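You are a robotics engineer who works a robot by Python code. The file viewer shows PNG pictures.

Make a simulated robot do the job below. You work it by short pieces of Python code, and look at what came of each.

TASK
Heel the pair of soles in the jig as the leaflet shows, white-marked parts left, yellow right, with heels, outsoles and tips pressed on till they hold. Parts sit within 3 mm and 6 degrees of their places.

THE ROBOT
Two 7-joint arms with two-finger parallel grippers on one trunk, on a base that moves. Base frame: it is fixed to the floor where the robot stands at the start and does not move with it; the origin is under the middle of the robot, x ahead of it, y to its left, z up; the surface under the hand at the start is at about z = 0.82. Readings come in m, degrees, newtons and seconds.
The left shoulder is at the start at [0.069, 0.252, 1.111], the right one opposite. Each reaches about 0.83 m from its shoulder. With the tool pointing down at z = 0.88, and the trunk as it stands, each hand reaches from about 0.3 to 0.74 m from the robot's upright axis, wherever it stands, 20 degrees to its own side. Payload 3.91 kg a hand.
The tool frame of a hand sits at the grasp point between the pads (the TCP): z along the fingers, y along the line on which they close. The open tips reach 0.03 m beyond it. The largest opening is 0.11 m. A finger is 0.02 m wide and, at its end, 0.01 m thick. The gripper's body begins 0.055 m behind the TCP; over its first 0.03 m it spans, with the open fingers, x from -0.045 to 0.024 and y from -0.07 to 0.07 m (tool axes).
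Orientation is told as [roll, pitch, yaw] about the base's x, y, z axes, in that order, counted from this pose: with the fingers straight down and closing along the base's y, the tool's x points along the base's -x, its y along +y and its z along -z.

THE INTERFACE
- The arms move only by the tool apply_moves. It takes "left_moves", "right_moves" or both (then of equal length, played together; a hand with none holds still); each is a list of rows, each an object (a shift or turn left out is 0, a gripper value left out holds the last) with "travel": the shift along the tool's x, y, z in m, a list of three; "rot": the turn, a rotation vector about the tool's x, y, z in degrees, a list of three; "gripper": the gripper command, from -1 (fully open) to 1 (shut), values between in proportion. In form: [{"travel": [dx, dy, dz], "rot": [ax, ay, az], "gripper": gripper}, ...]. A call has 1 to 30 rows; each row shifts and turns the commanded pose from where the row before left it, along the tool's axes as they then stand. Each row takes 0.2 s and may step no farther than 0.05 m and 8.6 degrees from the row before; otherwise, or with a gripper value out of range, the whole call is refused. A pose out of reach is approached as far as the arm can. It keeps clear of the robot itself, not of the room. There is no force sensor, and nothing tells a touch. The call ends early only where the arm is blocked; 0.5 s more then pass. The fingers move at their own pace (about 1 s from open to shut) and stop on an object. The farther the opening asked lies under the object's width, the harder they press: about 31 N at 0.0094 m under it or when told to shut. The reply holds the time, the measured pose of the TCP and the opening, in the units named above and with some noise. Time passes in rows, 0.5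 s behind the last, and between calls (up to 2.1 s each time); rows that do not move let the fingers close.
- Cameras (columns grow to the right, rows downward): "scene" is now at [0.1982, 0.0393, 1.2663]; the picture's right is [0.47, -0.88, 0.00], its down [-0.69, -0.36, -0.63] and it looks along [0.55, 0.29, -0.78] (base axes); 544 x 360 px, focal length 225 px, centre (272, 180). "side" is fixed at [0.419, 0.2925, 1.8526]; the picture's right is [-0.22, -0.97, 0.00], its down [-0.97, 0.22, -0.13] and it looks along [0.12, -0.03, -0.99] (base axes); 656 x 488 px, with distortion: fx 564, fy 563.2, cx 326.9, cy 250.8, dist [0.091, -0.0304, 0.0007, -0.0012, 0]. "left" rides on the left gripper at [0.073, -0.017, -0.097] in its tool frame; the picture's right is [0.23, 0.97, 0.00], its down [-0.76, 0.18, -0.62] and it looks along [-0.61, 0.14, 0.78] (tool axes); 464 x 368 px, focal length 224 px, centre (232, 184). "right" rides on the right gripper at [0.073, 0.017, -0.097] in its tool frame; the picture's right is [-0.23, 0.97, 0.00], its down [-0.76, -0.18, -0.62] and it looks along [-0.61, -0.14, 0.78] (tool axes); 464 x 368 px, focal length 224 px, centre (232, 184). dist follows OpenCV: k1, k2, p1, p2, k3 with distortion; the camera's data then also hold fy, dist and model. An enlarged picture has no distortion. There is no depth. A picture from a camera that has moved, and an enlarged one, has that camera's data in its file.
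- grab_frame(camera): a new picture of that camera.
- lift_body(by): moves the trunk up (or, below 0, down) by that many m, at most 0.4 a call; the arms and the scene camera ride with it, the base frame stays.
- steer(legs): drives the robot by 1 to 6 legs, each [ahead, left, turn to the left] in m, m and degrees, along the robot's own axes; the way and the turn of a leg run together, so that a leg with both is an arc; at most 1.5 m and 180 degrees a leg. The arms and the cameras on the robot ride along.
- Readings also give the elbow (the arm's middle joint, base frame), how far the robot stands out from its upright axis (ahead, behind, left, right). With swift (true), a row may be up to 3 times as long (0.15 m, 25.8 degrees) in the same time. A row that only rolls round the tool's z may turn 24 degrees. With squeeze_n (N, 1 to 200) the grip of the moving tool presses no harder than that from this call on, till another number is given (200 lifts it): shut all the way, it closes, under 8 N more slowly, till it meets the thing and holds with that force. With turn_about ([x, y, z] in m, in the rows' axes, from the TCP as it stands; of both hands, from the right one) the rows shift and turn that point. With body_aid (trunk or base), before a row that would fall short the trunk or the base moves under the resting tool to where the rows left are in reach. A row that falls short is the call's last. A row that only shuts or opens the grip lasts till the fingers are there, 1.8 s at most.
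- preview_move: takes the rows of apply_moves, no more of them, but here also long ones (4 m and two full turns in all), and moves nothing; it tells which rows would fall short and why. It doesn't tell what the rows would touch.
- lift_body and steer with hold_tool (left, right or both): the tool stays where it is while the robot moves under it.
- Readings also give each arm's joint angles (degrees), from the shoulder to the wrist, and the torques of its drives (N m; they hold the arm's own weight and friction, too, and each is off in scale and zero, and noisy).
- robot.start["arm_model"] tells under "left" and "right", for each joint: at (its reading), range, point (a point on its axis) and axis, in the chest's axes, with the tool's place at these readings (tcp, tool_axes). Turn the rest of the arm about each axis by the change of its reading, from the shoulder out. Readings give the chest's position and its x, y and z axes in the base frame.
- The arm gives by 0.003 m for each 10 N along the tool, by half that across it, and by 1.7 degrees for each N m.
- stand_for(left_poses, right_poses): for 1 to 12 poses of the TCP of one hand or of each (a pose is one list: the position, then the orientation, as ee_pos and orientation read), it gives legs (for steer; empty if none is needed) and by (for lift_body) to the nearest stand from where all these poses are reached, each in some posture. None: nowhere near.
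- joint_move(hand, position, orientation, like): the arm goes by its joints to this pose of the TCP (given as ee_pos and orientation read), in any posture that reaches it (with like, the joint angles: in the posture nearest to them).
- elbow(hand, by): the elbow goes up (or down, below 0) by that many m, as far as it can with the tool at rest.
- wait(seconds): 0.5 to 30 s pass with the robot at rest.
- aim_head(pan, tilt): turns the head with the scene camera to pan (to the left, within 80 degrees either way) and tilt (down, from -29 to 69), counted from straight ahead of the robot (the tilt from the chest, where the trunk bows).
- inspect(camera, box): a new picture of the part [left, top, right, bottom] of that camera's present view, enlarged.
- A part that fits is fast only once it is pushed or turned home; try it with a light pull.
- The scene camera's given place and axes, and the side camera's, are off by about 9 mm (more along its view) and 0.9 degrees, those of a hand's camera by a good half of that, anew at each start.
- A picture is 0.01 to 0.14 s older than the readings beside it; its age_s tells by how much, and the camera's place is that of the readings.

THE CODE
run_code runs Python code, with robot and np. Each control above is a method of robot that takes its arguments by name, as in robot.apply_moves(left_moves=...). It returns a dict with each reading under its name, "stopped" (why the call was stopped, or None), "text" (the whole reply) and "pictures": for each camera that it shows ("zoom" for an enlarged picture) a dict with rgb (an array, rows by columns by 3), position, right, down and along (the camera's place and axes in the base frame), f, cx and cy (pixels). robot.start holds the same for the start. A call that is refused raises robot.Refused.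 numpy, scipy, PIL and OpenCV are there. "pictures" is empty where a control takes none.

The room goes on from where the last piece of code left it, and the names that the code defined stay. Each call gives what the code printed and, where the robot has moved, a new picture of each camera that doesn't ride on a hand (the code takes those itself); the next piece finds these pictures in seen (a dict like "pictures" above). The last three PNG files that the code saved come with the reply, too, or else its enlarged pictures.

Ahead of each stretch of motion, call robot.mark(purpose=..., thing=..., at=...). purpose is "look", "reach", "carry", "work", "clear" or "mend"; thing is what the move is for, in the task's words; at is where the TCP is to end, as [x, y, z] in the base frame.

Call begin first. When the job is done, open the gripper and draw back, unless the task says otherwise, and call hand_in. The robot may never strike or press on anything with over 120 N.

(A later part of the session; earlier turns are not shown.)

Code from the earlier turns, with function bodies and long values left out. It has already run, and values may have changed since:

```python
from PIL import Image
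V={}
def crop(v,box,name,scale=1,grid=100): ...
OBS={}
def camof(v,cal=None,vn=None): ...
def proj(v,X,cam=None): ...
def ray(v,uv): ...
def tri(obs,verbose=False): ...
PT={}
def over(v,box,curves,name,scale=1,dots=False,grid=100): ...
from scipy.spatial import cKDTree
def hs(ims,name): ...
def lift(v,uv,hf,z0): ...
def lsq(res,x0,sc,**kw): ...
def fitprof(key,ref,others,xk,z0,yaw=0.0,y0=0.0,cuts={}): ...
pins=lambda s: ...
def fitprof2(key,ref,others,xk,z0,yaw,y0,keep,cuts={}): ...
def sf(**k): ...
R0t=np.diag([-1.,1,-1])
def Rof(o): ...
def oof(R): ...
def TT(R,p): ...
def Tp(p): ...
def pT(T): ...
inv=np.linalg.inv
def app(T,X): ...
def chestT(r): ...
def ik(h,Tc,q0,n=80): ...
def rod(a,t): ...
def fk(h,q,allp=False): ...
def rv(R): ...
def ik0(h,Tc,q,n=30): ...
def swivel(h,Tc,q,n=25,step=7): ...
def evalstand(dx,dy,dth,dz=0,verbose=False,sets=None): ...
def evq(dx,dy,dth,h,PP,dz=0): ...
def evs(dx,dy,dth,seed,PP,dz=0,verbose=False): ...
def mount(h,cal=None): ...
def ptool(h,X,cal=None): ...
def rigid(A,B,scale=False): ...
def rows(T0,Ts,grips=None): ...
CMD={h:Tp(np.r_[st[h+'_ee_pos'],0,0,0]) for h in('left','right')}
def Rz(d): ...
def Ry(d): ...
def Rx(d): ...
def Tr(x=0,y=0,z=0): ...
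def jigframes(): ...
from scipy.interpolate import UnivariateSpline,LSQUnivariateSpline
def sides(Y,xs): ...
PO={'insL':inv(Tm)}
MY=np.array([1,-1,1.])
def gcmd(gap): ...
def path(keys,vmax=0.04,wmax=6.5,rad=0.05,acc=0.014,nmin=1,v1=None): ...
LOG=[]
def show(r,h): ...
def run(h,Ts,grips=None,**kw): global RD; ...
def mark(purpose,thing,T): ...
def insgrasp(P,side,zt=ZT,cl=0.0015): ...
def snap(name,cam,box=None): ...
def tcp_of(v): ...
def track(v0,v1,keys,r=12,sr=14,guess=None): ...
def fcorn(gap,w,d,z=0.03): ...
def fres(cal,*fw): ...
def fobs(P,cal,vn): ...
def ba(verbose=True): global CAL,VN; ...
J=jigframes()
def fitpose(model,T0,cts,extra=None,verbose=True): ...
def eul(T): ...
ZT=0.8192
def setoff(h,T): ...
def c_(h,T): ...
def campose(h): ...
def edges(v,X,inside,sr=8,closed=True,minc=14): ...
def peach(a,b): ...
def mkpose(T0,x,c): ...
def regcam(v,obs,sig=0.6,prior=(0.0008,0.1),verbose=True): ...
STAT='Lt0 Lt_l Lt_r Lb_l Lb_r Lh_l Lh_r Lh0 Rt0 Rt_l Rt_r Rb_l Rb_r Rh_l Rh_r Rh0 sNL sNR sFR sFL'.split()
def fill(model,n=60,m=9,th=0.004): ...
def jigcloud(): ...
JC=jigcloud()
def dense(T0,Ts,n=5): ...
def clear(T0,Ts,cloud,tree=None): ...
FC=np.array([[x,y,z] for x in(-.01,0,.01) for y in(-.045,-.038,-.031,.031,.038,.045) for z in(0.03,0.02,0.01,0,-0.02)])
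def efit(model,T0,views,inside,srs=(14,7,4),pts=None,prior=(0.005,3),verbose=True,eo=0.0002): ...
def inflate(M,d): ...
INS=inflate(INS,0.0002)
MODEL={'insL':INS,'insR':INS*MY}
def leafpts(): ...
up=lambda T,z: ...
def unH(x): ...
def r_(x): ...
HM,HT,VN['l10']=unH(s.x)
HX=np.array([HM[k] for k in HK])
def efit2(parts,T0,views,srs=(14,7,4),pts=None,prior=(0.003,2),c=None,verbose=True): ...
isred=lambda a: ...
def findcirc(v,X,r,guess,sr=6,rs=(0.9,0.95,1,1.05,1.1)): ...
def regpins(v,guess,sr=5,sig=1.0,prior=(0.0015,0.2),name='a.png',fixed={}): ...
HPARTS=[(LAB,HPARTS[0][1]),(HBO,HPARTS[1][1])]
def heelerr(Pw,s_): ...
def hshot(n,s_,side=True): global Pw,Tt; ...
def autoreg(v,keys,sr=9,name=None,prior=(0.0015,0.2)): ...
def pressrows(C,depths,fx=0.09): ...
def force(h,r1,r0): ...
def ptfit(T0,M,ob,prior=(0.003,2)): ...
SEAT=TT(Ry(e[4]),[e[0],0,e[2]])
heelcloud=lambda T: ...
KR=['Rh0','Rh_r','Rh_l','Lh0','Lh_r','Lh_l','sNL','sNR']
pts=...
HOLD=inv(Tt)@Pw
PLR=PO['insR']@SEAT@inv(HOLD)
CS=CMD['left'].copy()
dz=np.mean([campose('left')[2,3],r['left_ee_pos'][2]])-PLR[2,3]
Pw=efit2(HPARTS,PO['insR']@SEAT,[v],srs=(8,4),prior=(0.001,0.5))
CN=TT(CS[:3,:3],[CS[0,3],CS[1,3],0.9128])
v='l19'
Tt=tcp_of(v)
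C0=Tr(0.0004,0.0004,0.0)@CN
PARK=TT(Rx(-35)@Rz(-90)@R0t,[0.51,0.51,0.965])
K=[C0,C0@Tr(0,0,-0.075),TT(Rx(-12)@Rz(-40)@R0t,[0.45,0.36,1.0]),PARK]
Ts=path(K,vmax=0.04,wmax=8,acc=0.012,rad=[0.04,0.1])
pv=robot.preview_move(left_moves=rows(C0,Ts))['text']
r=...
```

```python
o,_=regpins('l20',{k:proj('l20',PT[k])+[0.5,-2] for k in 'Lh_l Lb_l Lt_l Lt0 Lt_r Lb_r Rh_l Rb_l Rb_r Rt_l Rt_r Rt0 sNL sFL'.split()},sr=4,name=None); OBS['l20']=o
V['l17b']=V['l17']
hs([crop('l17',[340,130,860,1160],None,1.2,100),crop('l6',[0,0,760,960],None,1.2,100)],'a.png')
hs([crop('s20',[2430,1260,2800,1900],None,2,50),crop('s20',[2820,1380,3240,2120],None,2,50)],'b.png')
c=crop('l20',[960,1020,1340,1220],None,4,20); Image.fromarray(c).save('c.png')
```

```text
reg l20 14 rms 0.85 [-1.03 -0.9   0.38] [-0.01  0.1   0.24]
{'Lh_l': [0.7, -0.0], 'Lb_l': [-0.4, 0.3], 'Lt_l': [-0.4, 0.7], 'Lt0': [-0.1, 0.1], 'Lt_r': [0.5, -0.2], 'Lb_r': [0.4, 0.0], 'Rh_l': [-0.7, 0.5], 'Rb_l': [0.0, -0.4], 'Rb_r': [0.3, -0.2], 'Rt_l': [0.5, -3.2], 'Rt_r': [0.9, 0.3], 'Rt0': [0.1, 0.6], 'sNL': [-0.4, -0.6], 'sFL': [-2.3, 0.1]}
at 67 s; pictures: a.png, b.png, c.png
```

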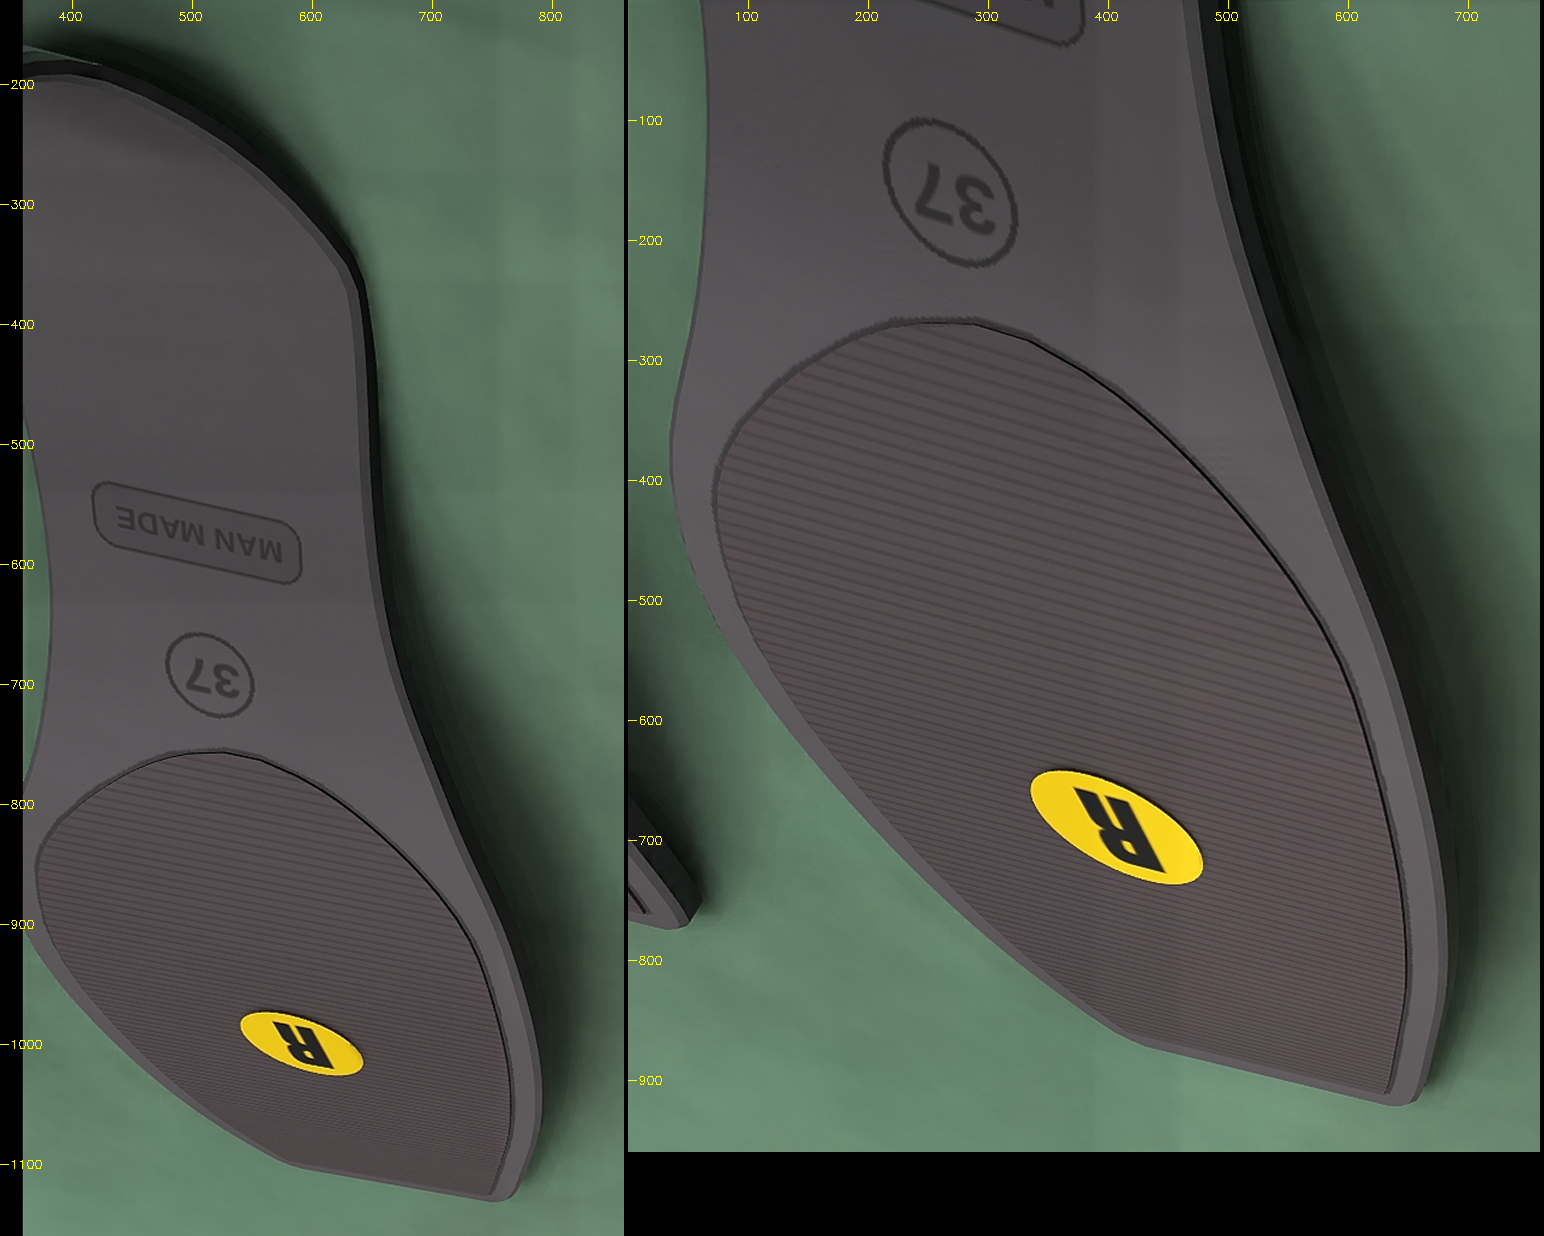

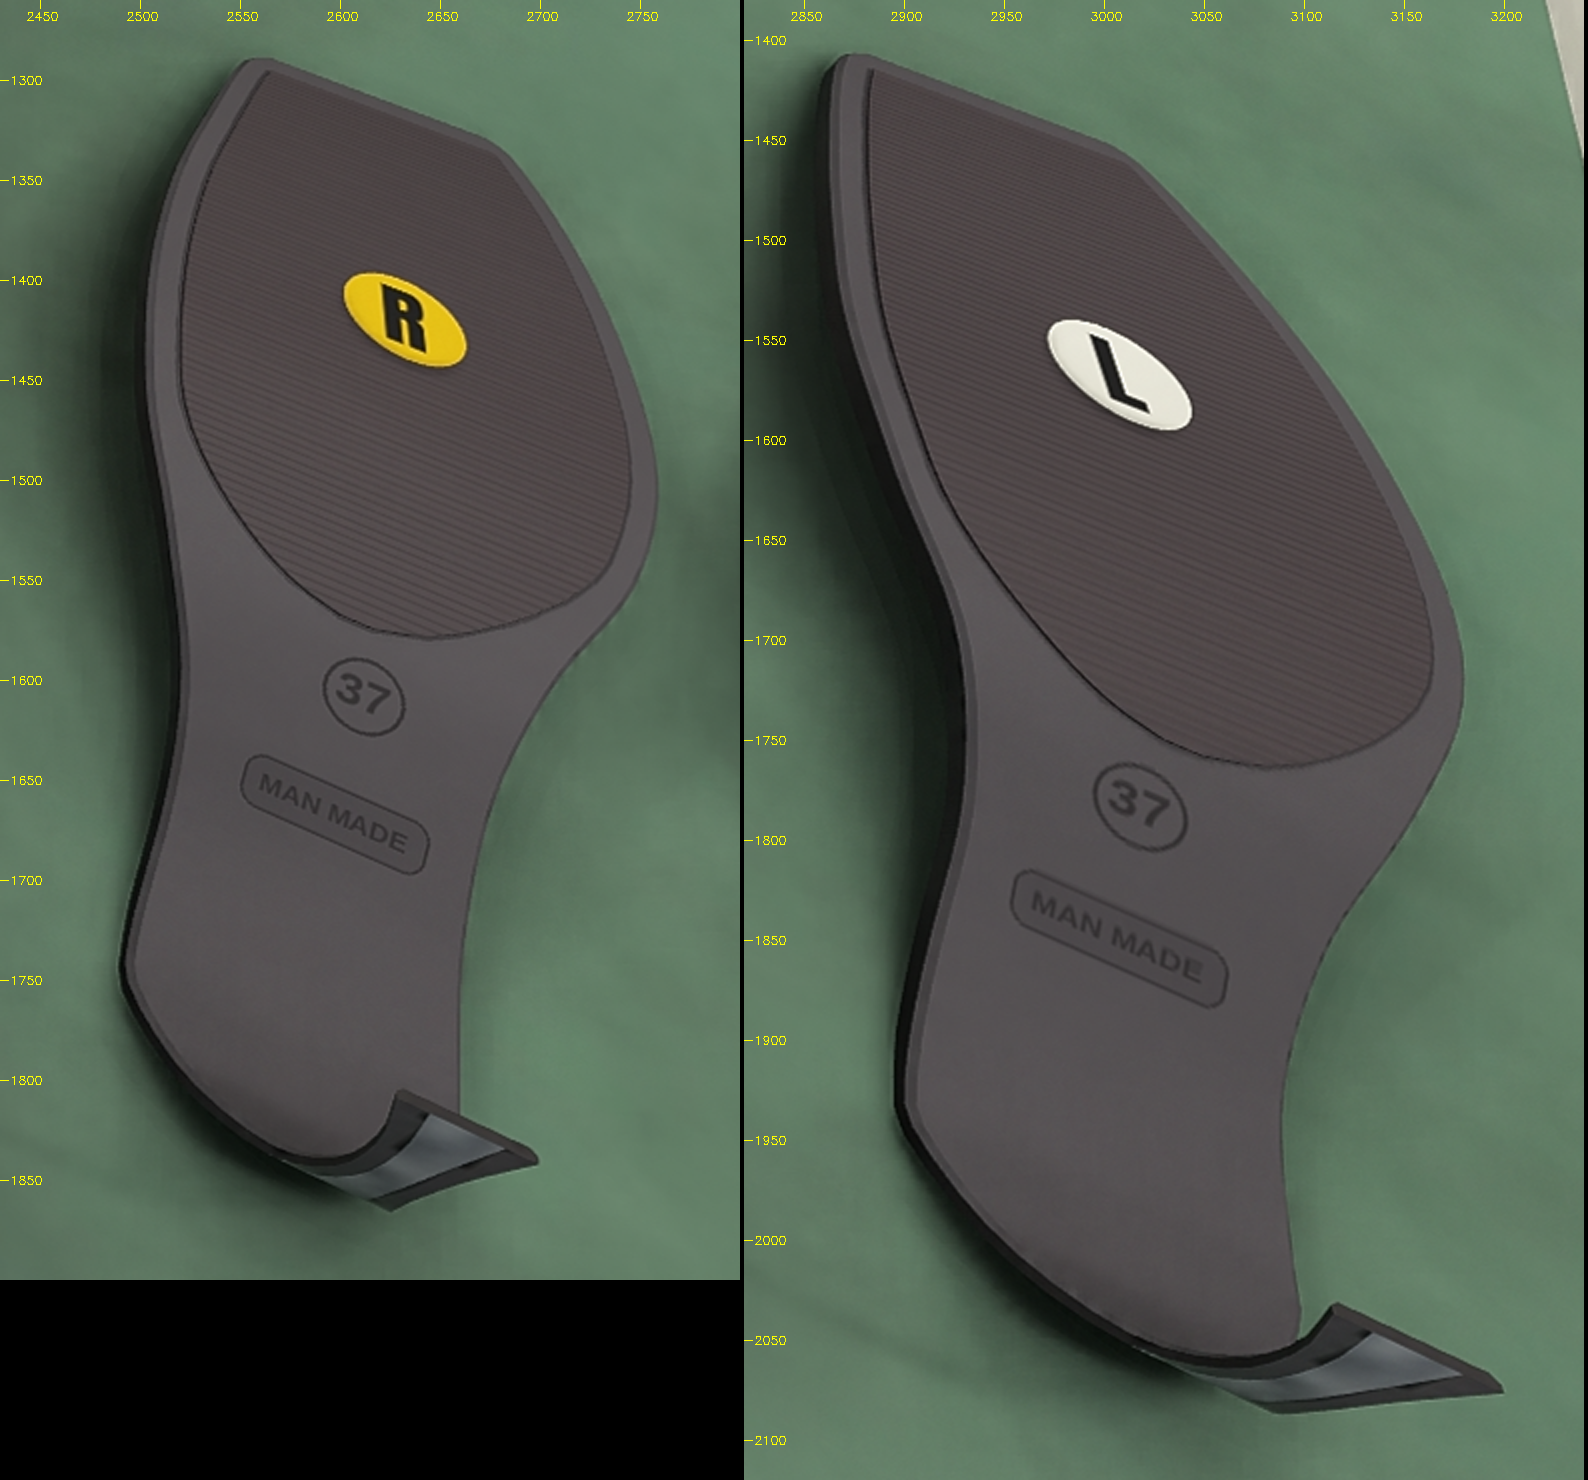

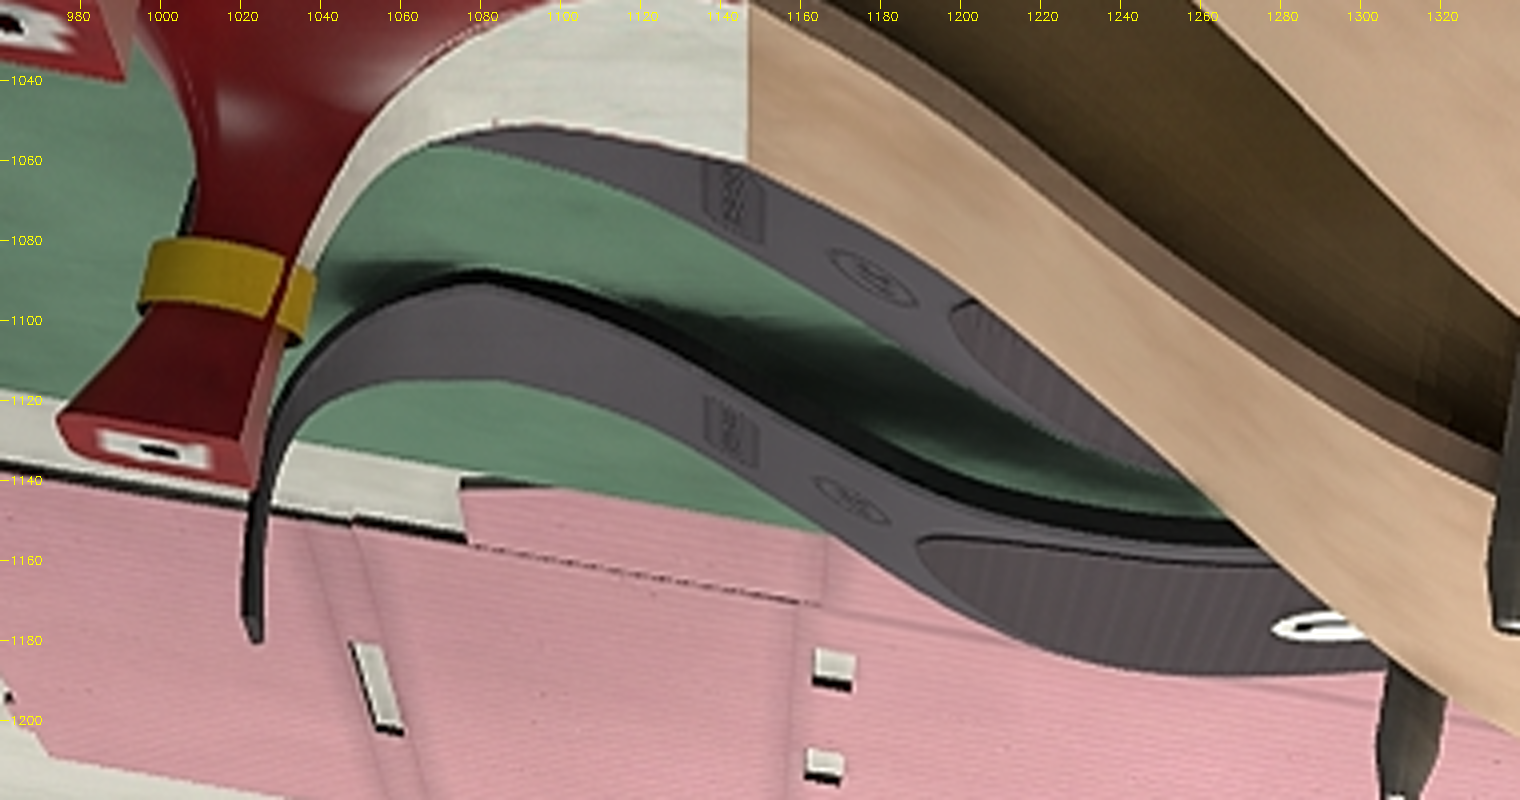

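```python
i=np.argsort(INS[:,0]); hi_=LSQUnivariateSpline(INS[i,0],INS[i,2],np.linspace(0.02,0.22,15)); dh=hi_.derivative()
SK=np.array([0.066,0.09,0.12,0.16,0.232])
def outcurves(p,sg):
    e,c1,c2=p[0],p[1],p[2]; h=p[3:8]; M=INS*[1,sg,1]; B=inflate(M,e); Cc=inflate(M,e-c1)
    a=np.arctan(dh(M[:,0])); n=np.c_[-np.sin(a),0*a,np.cos(a)]; hh=np.interp(M[:,0],SK,h)[:,None]
    return B,B+n*hh,Cc+n*(hh+c2)
keep=INS[:,0]>0.070
grey=lambda a:55<a[0]<135 and -2<a[0]-a[1]<14 and abs(a[2]-a[1])<10
black=lambda a:a.max()<50 and abs(a[1]-a[0])<7
green=lambda a:a[1]>a[0]+7
Tin={'R':TT(Rz(0.8)@Ry(11.5),[0,0,0]),'L':TT(Rz(0.8)@Ry(11.5),[0,0,0])}
for s_ in 'LR':
    Tin[s_][:3,3]=PT['out'+s_]-Tin[s_][:3,:3]@[0.1798,0,0.0678+0.0055]
regcam('r20',track('right0','r20',['outL','outR','outL37','outR37','tipL','tipR','Rb_r','Rt_r','Rt0','Rt_l'],r=25,sr=14))
VS={'R':['side0','scene0','right0','left0','l6','l17','s20'],'L':['d20','scene0','right0','s20','l20']}
p0=np.array([0.0003,0.0008,0.0008,0.0016,0.0024,0.003,0.003,0.003])
def unO(x):
    T={}
    for j,s_ in enumerate('RL'):
        u=x[8+5*j:13+5*j]; T[s_]=mkpose(Tin[s_],np.r_[u[:3],0,u[3],u[4]],np.array([0.15,0,0.06]))
    return x[:8],T
x=np.r_[p0,np.zeros(10)]
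for sr in(16,10,6,3,3):
    p,T=unO(x); E=[]
    for s_ in 'RL':
        cv_=outcurves(p,1 if s_=='L' else -1)
        for v in VS[s_]:
            for j,fn in enumerate([lambda a,b:black(a) and green(b),lambda a,b:grey(a) and black(b),lambda a,b:grey(a) and green(b) and b[1]>75]):
                if j==0 and v not in('l20','l6'): continue
                X=app(T[s_],cv_[j]); idx,pp,nn=edges(v,X,fn,sr if j else min(sr,4),minc=10)
                if not len(idx): continue
                out=(app(T[s_],cv_[0])-app(T[s_],inflate(cv_[0],-0.001)))[idx]*1000; dd=camof(v)[1]-X[idx]; dd/=np.linalg.norm(dd,axis=1,keepdims=True); f=(out*dd).sum(1)
                m=keep[idx]&((f>0.15) if j<2 else (f<-0.1)); E.append((s_,v,j,idx[m],pp[m],nn[m]))
    def res(x):
        p,T=unO(x); cvs={s_:outcurves(p,1 if s_=='L' else -1) for s_ in 'RL'}; r=[]
        for s_,v,j,idx,pp,nn in E:
            if len(idx): r.append(((proj(v,app(T[s_],cvs[s_][j][idx]))-pp)*nn).sum(1)/(1.5 if v[0] in 'lr' and v!='l20' else 1))
        r.append((p-p0)/0.001); r.append([(app(T[s_],cvs[s_][0][INS[:,0]>0.2])[:,2].min()-ZT)/0.0002 for s_ in 'RL'])
        return np.concatenate(r)
    s=lsq(res,x,np.r_[np.ones(8)*1e-3,[1e-3]*3+[.01]*2,[1e-3]*3+[.01]*2],loss='soft_l1',f_scale=0.7); x=s.x
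    print(sr,np.median(np.abs(s.fun)),len(s.fun),np.round(x[:8]*1000,2))
OP,OT=unO(x)
for s_ in 'RL':
    cv_=outcurves(OP,1 if s_=='L' else -1); X=app(OT[s_],cv_[0]); print(s_,eul(OT[s_]),X[(INS[:,0]>0.066)&(INS[:,0]<0.1),2].min()-ZT,X[INS[:,0]>0.2,2].min()-ZT,app(inv(OT[s_]),PT['out'+s_]),app(inv(OT[s_]),PT['out'+s_+'37']))
cR=[app(OT['R'],c[keep]) for c in outcurves(OP,-1)]; cL=[app(OT['L'],c[keep]) for c in outcurves(OP,1)]
over('l17',[340,130,860,1160],cR,'a.png',1.5,dots=True)
over('l20',[1000,1060,1340,1200],cL,'b.png',4.5,dots=True,grid=20)
over('right0',[1100,0,1980,820],[np.vstack([a,b]) for a,b in zip(cR,cL)],'c.png',1.5,dots=True)
```

```text
reg r20 8 rms 0.10 [ 0.77 -0.96 -0.17] [-0.08 -0.01 -0.03]
16 0.701453029729579 1537 [-0.11  0.18  0.29  3.34  3.39  3.73  3.55  4.24]
10 0.25709394483599546 1782 [0.12 0.32 0.   2.44 2.96 3.69 3.58 4.1 ]
6 0.2552482077077583 1792 [0.12 0.31 0.   2.42 2.95 3.69 3.57 4.09]
3 0.25011828261759705 1794 [ 0.12  0.3  -0.02  2.39  2.93  3.67  3.58  4.1 ]
3 0.24951541279776357 1795 [ 0.12  0.3  -0.01  2.39  2.93  3.67  3.58  4.09]
R [ 0.3632  0.0358  0.8049  0.0069 11.913   0.8338] -2.7912552508224664e-06 0.0001683831598142671 [ 0.1714 -0.0001  0.0729] [ 0.108  -0.      0.0544]
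L [ 0.3645 -0.0682  0.8057  0.0084 12.1409  0.8409] 0.00045947069275731334 -4.419601464999978e-05 [0.1713 0.0001 0.0729] [0.1081 0.0002 0.054 ]
at 67 s; pictures: a.png, b.png, c.png
```

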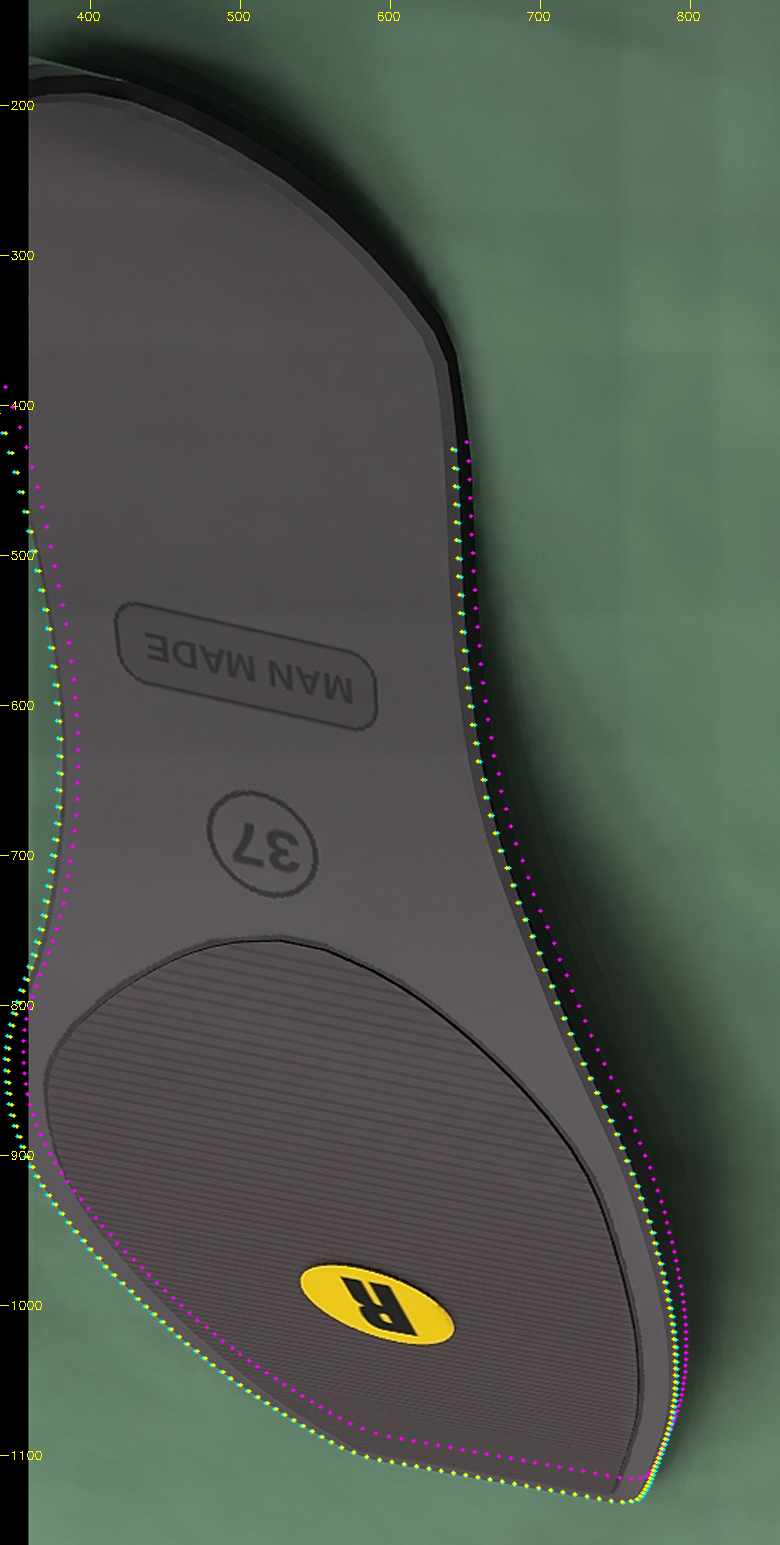

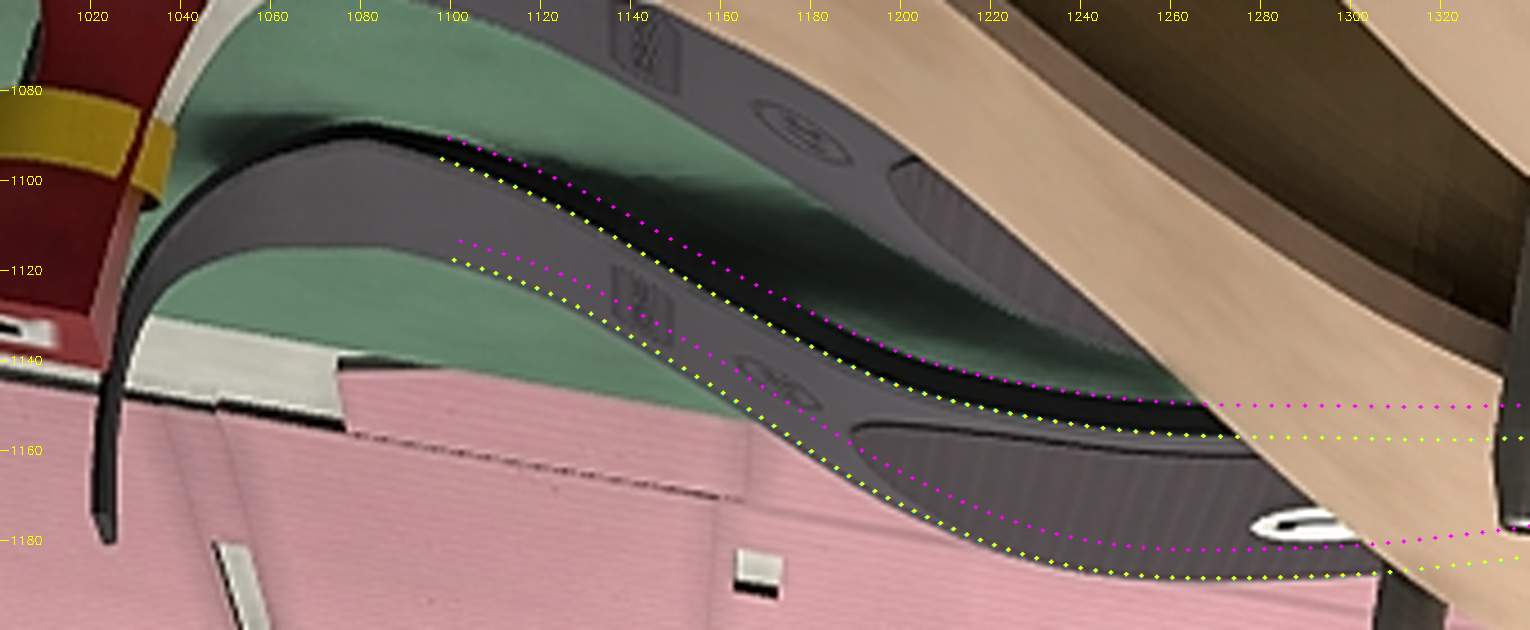

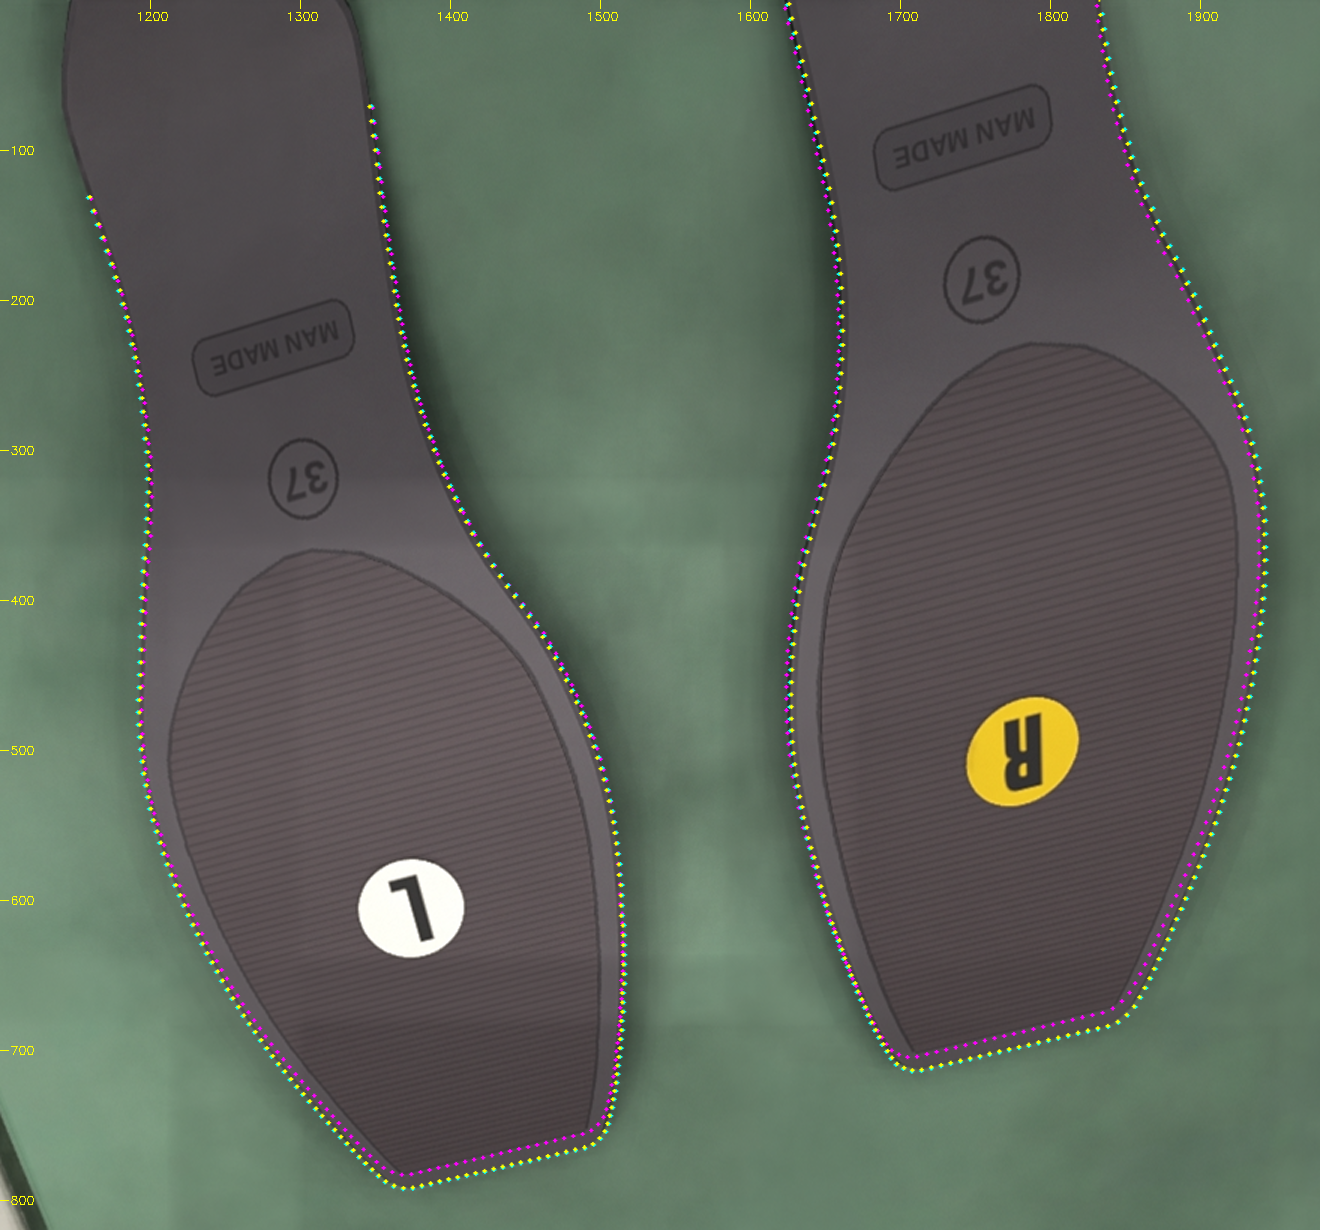

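```python
for s_ in 'LR':
    PO['ins'+s_]=efit(MODEL['ins'+s_],PO['ins'+s_],['s20','d20','l20'],peach,srs=(4,3)); print(s_,eul(inv(J[s_])@PO['ins'+s_]))
def ony(v,uv,T,y):
    t_,d_=ray(v,uv); Ti=inv(T); t_=app(Ti,t_); d_=Ti[:3,:3]@d_; return t_+d_*(y-t_[1])/d_[1]
tg=[((1020.5,1176.2),8.3),((1020.7,1162.5),6.8),((1021.7,1147.5),5.5),((1023.7,1137.5),5.5),((1027,1125),6.5),((1032.5,1113.7),9),((1042.5,1102.5),13),((1060,1092),19),((1078.7,1087.5),22)]
TG=np.array([ony('l20',uv,OT['L'],w/1000) for uv,w in tg]); print(np.round(TG*1000,1))
hbp=[((1020,1130),8.3),((1024.5,1114),6.7),((1028.7,1100),5.5),((1035,1081),5.5),((1045,1061),6.5),((1057,1044),9),((1075,1030),13)]
HBp=np.array([ony('l20',uv,PO['insR'],w/1000) for uv,w in hbp]); print(np.round(HBp*1000,1))
# tongue top corners (rear edge)
tl=tri({'s20':(2627.5,1810),'left0':(120,322),'scene0':(1921,1406.5)},True); tr=tri({'s20':(2699.5,1841.5),'left0':(58,309),'scene0':(1971,1428),'side0':(2830.5,1749.5)},True)
print(app(inv(OT['R']),tl),app(inv(OT['R']),tr))
tl=tri({'s20':(3113,2035),'l20':(1020.5,1176.2)},True); print(app(inv(OT['L']),tl))
hs([over('l20',[900,780,1200,1200],[app(PO['insL']@SEAT,HX),app(PO['insR']@SEAT,HX),app(PO['insL'],TG),app(PO['insR'],TG)],None,3,dots=True,grid=20)],'a.png')
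xs2=np.arange(0.14,0.18,0.002);a,b=sides(INS,xs2);print(np.round(np.c_[xs2,a,b,a-b,hi_(xs2)]*1000,2))
```

```text
efit {'s20': 218, 'd20': 215, 'l20': 209} med 0.12 d [-0.09 -0.01  0.24] [ 0.04 -0.02  0.01] eo [-0.02 -0.16 -0.01]
L [-0.     -0.0005 -0.0003  0.0045  0.0781 -0.0299]
efit {'s20': 217, 'd20': 215, 'l20': 165} med 0.13 d [0.56 0.14 0.18] [-0.07  0.04  0.06] eo [ 0.   -0.02  0.04]
R [-0.0005 -0.0002 -0.0002  0.0338  0.1252  0.0583]
[[31.1  8.3 70.2]
 [31.1  6.8 62.7]
 [31.4  5.5 54.6]
 [32.4  5.5 49.4]
 [34.1  6.5 43.1]
 [37.   9.  37.9]
 [42.3 13.  33.1]
 [51.3 19.  29.5]
 [60.7 22.  28.2]]
[[31.6  8.3 68.7]
 [31.7  6.7 62.7]
 [31.8  5.5 57.4]
 [32.5  5.5 50.6]
 [34.3  6.5 43.5]
 [37.2  9.  37.6]
 [42.4 13.  32.9]]
[0.4082 0.0447 0.8661] {'s20': [0.5, -0.4], 'left0': [0.3, -0.2], 'scene0': [-0.3, 0.3]}
[0.4086 0.0285 0.8664] {'s20': [-0.4, -0.2], 'left0': [-0.5, -0.1], 'scene0': [0.3, 0.3], 'side0': [-0.5, -0.1]}
[0.0316 0.0082 0.0691] [ 0.0317 -0.008   0.0695]
[ 0.4093 -0.0577  0.8678] {'s20': [0.2, -0.4], 'l20': [-0.6, -0.7]}
[0.0309 0.0098 0.0702]
[[140.    32.71 -36.94  69.65  64.29]
 [142.    33.33 -37.22  70.56  64.81]
 [144.    33.92 -37.54  71.46  65.27]
 [146.    34.46 -37.79  72.25  65.68]
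 [148.    34.96 -37.91  72.87  66.03]
 [150.    35.34 -37.95  73.3   66.33]
 [152.    35.69 -38.04  73.73  66.59]
 [154.    36.01 -38.08  74.08  66.79]
 [156.    36.26 -38.03  74.29  66.96]
 [158.    36.46 -37.95  74.41  67.1 ]
 [160.    36.61 -37.83  74.44  67.22]
 [162.    36.7  -37.73  74.43  67.32]
 [164.    36.74 -37.58  74.32  67.41]
 [166.    36.73 -37.38  74.11  67.49]
 [168.    36.67 -37.16  73.83  67.56]
 [170.    36.57 -36.94  73.51  67.61]
 [172.    36.38 -36.67  73.06  67.66]
 [174.    36.32 -36.36  72.68  67.69]
 [176.    36.01 -36.06  72.07  67.71]
 [178.    35.93 -35.71  71.64  67.72]]
at 67 s; pictures: a.png
```

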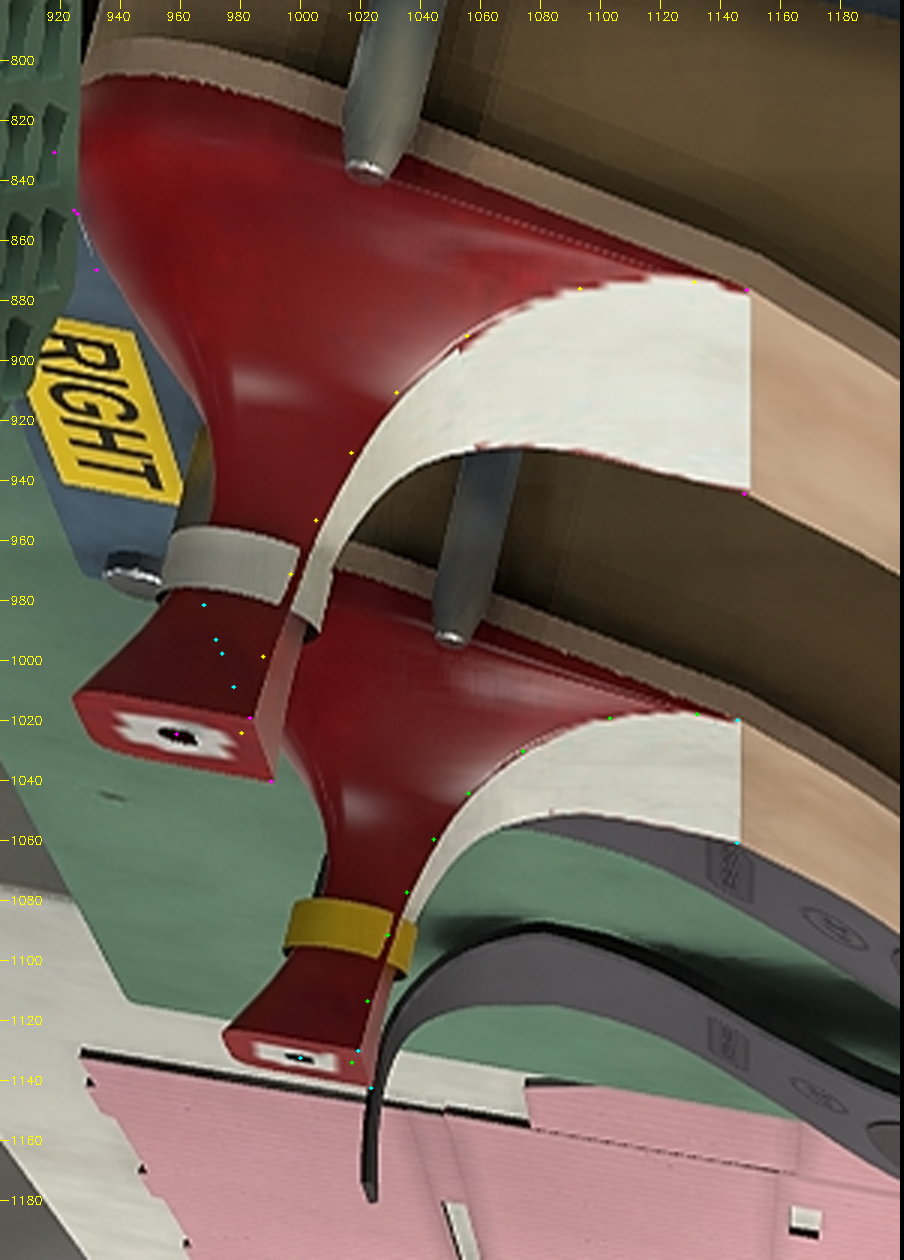

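```python
def outgrip(sg,tip=0.0010):
    R=Ry(-3.0)@Rz(3.7*sg)@R0t; c=np.array([0.160,-0.0006*sg,float(hi_(0.160))+tip]); return TT(R,c-0.03*R[:,2])
OG={'L':outgrip(1),'R':outgrip(-1)}
CMD['right']=Tp(np.r_[tcp_of('r20')[:3,3],0,0,0]); print(pT(tcp_of('r20')))
G=OT['R']@OG['R']; PLo=PO['insR']@OG['R']; GL_=OT['L']@OG['L']; PLl=PO['insL']@OG['L']
for T in(G,PLo,GL_,PLl): print(pT(T))
print(robot.preview_move(right_moves=rows(CMD['right'],[up(G,0.05),G,up(G,0.13),up(PLo,0.055),PLo,up(PLo,0.055),up(GL_,0.13),GL_,up(GL_,0.13),up(PLl,0.06),PLl]))['text'])
PRE=G@Tr(0,0,-0.014)
Ts=path([CMD['right'],G@Tr(0,0,-0.08),PRE],acc=0.011,v1=0.006,rad=0.06); Ts+=[Ts[-1]]*2; print(len(Ts))
mark('reach','yellow-marked outsole',G)
r=run('right',Ts,[gcmd(0.09)]+[None]*(len(Ts)-1))
snap('r21','right',[0,0,464,240]); snap('s21','scene',[330,160,544,360]); snap('d21','side',[330,110,560,330])
regcam('s21',track('s9','s21',list(OBS['s9'])))
cR=[app(OT['R'],c[keep]) for c in outcurves(OP,-1)]; cL=[app(OT['L'],c[keep]) for c in outcurves(OP,1)]
over('r21',[0,0,2784,1440],[np.vstack([cR[2],cL[2]]),np.array([PT[k] for k in STAT+['outR','outR37','outL','outL37']])],'a.png',0.65,dots=True,grid=200)
over('s21',[2380,1000,2950,1900],[cR[2],app(tcp_of('r21'),fcorn(0.09,*PT['fw']))],'b.png',1.3,dots=True)
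```

```text
[ 0.5109 -0.0467  1.1018 -0.1214  0.0262 -0.0002]
[ 0.5384  0.039   0.8683 -0.5731  8.8947 -2.9117]
[ 0.5615  0.18    0.9321  0.2195 -2.8667 -2.8961]
[ 0.54   -0.0662  0.8683  0.6032  9.1212  4.5879]
[ 0.5604  0.2883  0.9321 -0.1842 -2.9161  4.4267]
every row is in reach
13
t 69.5 stopped None | cmd [ 0.5406  0.039   0.8821 -0.5731  8.8947 -2.9117] | meas-cmd mm [-0.3  0.8 -0.4] [-0.03 -0.39  0.11] gap 0.09
  q [114.7, 32.6, -90.5, 91.4, -86.6, 91.8, -118.4] tq [19.41, -0.1, 7.41, 0.03, 0.26, 0.4, -0.1] chest [0.0713, 0.1992, 1.1199]
r21 tcp by camera pose [ 0.5412  0.0384  0.8816 -0.5714  8.4751 -2.7819]
s21 [0.2183 0.2386 1.2647] [ 0.5547  0.2934 -0.7786]
d21 [0.419  0.2925 1.8526] [ 0.1235 -0.0284 -0.9919]
reg s21 9 rms 0.25 [-0.09  0.18 -0.2 ] [-0.01 -0.01  0.  ]
at 70 s; pictures: scene, side, a.png, b.png
```

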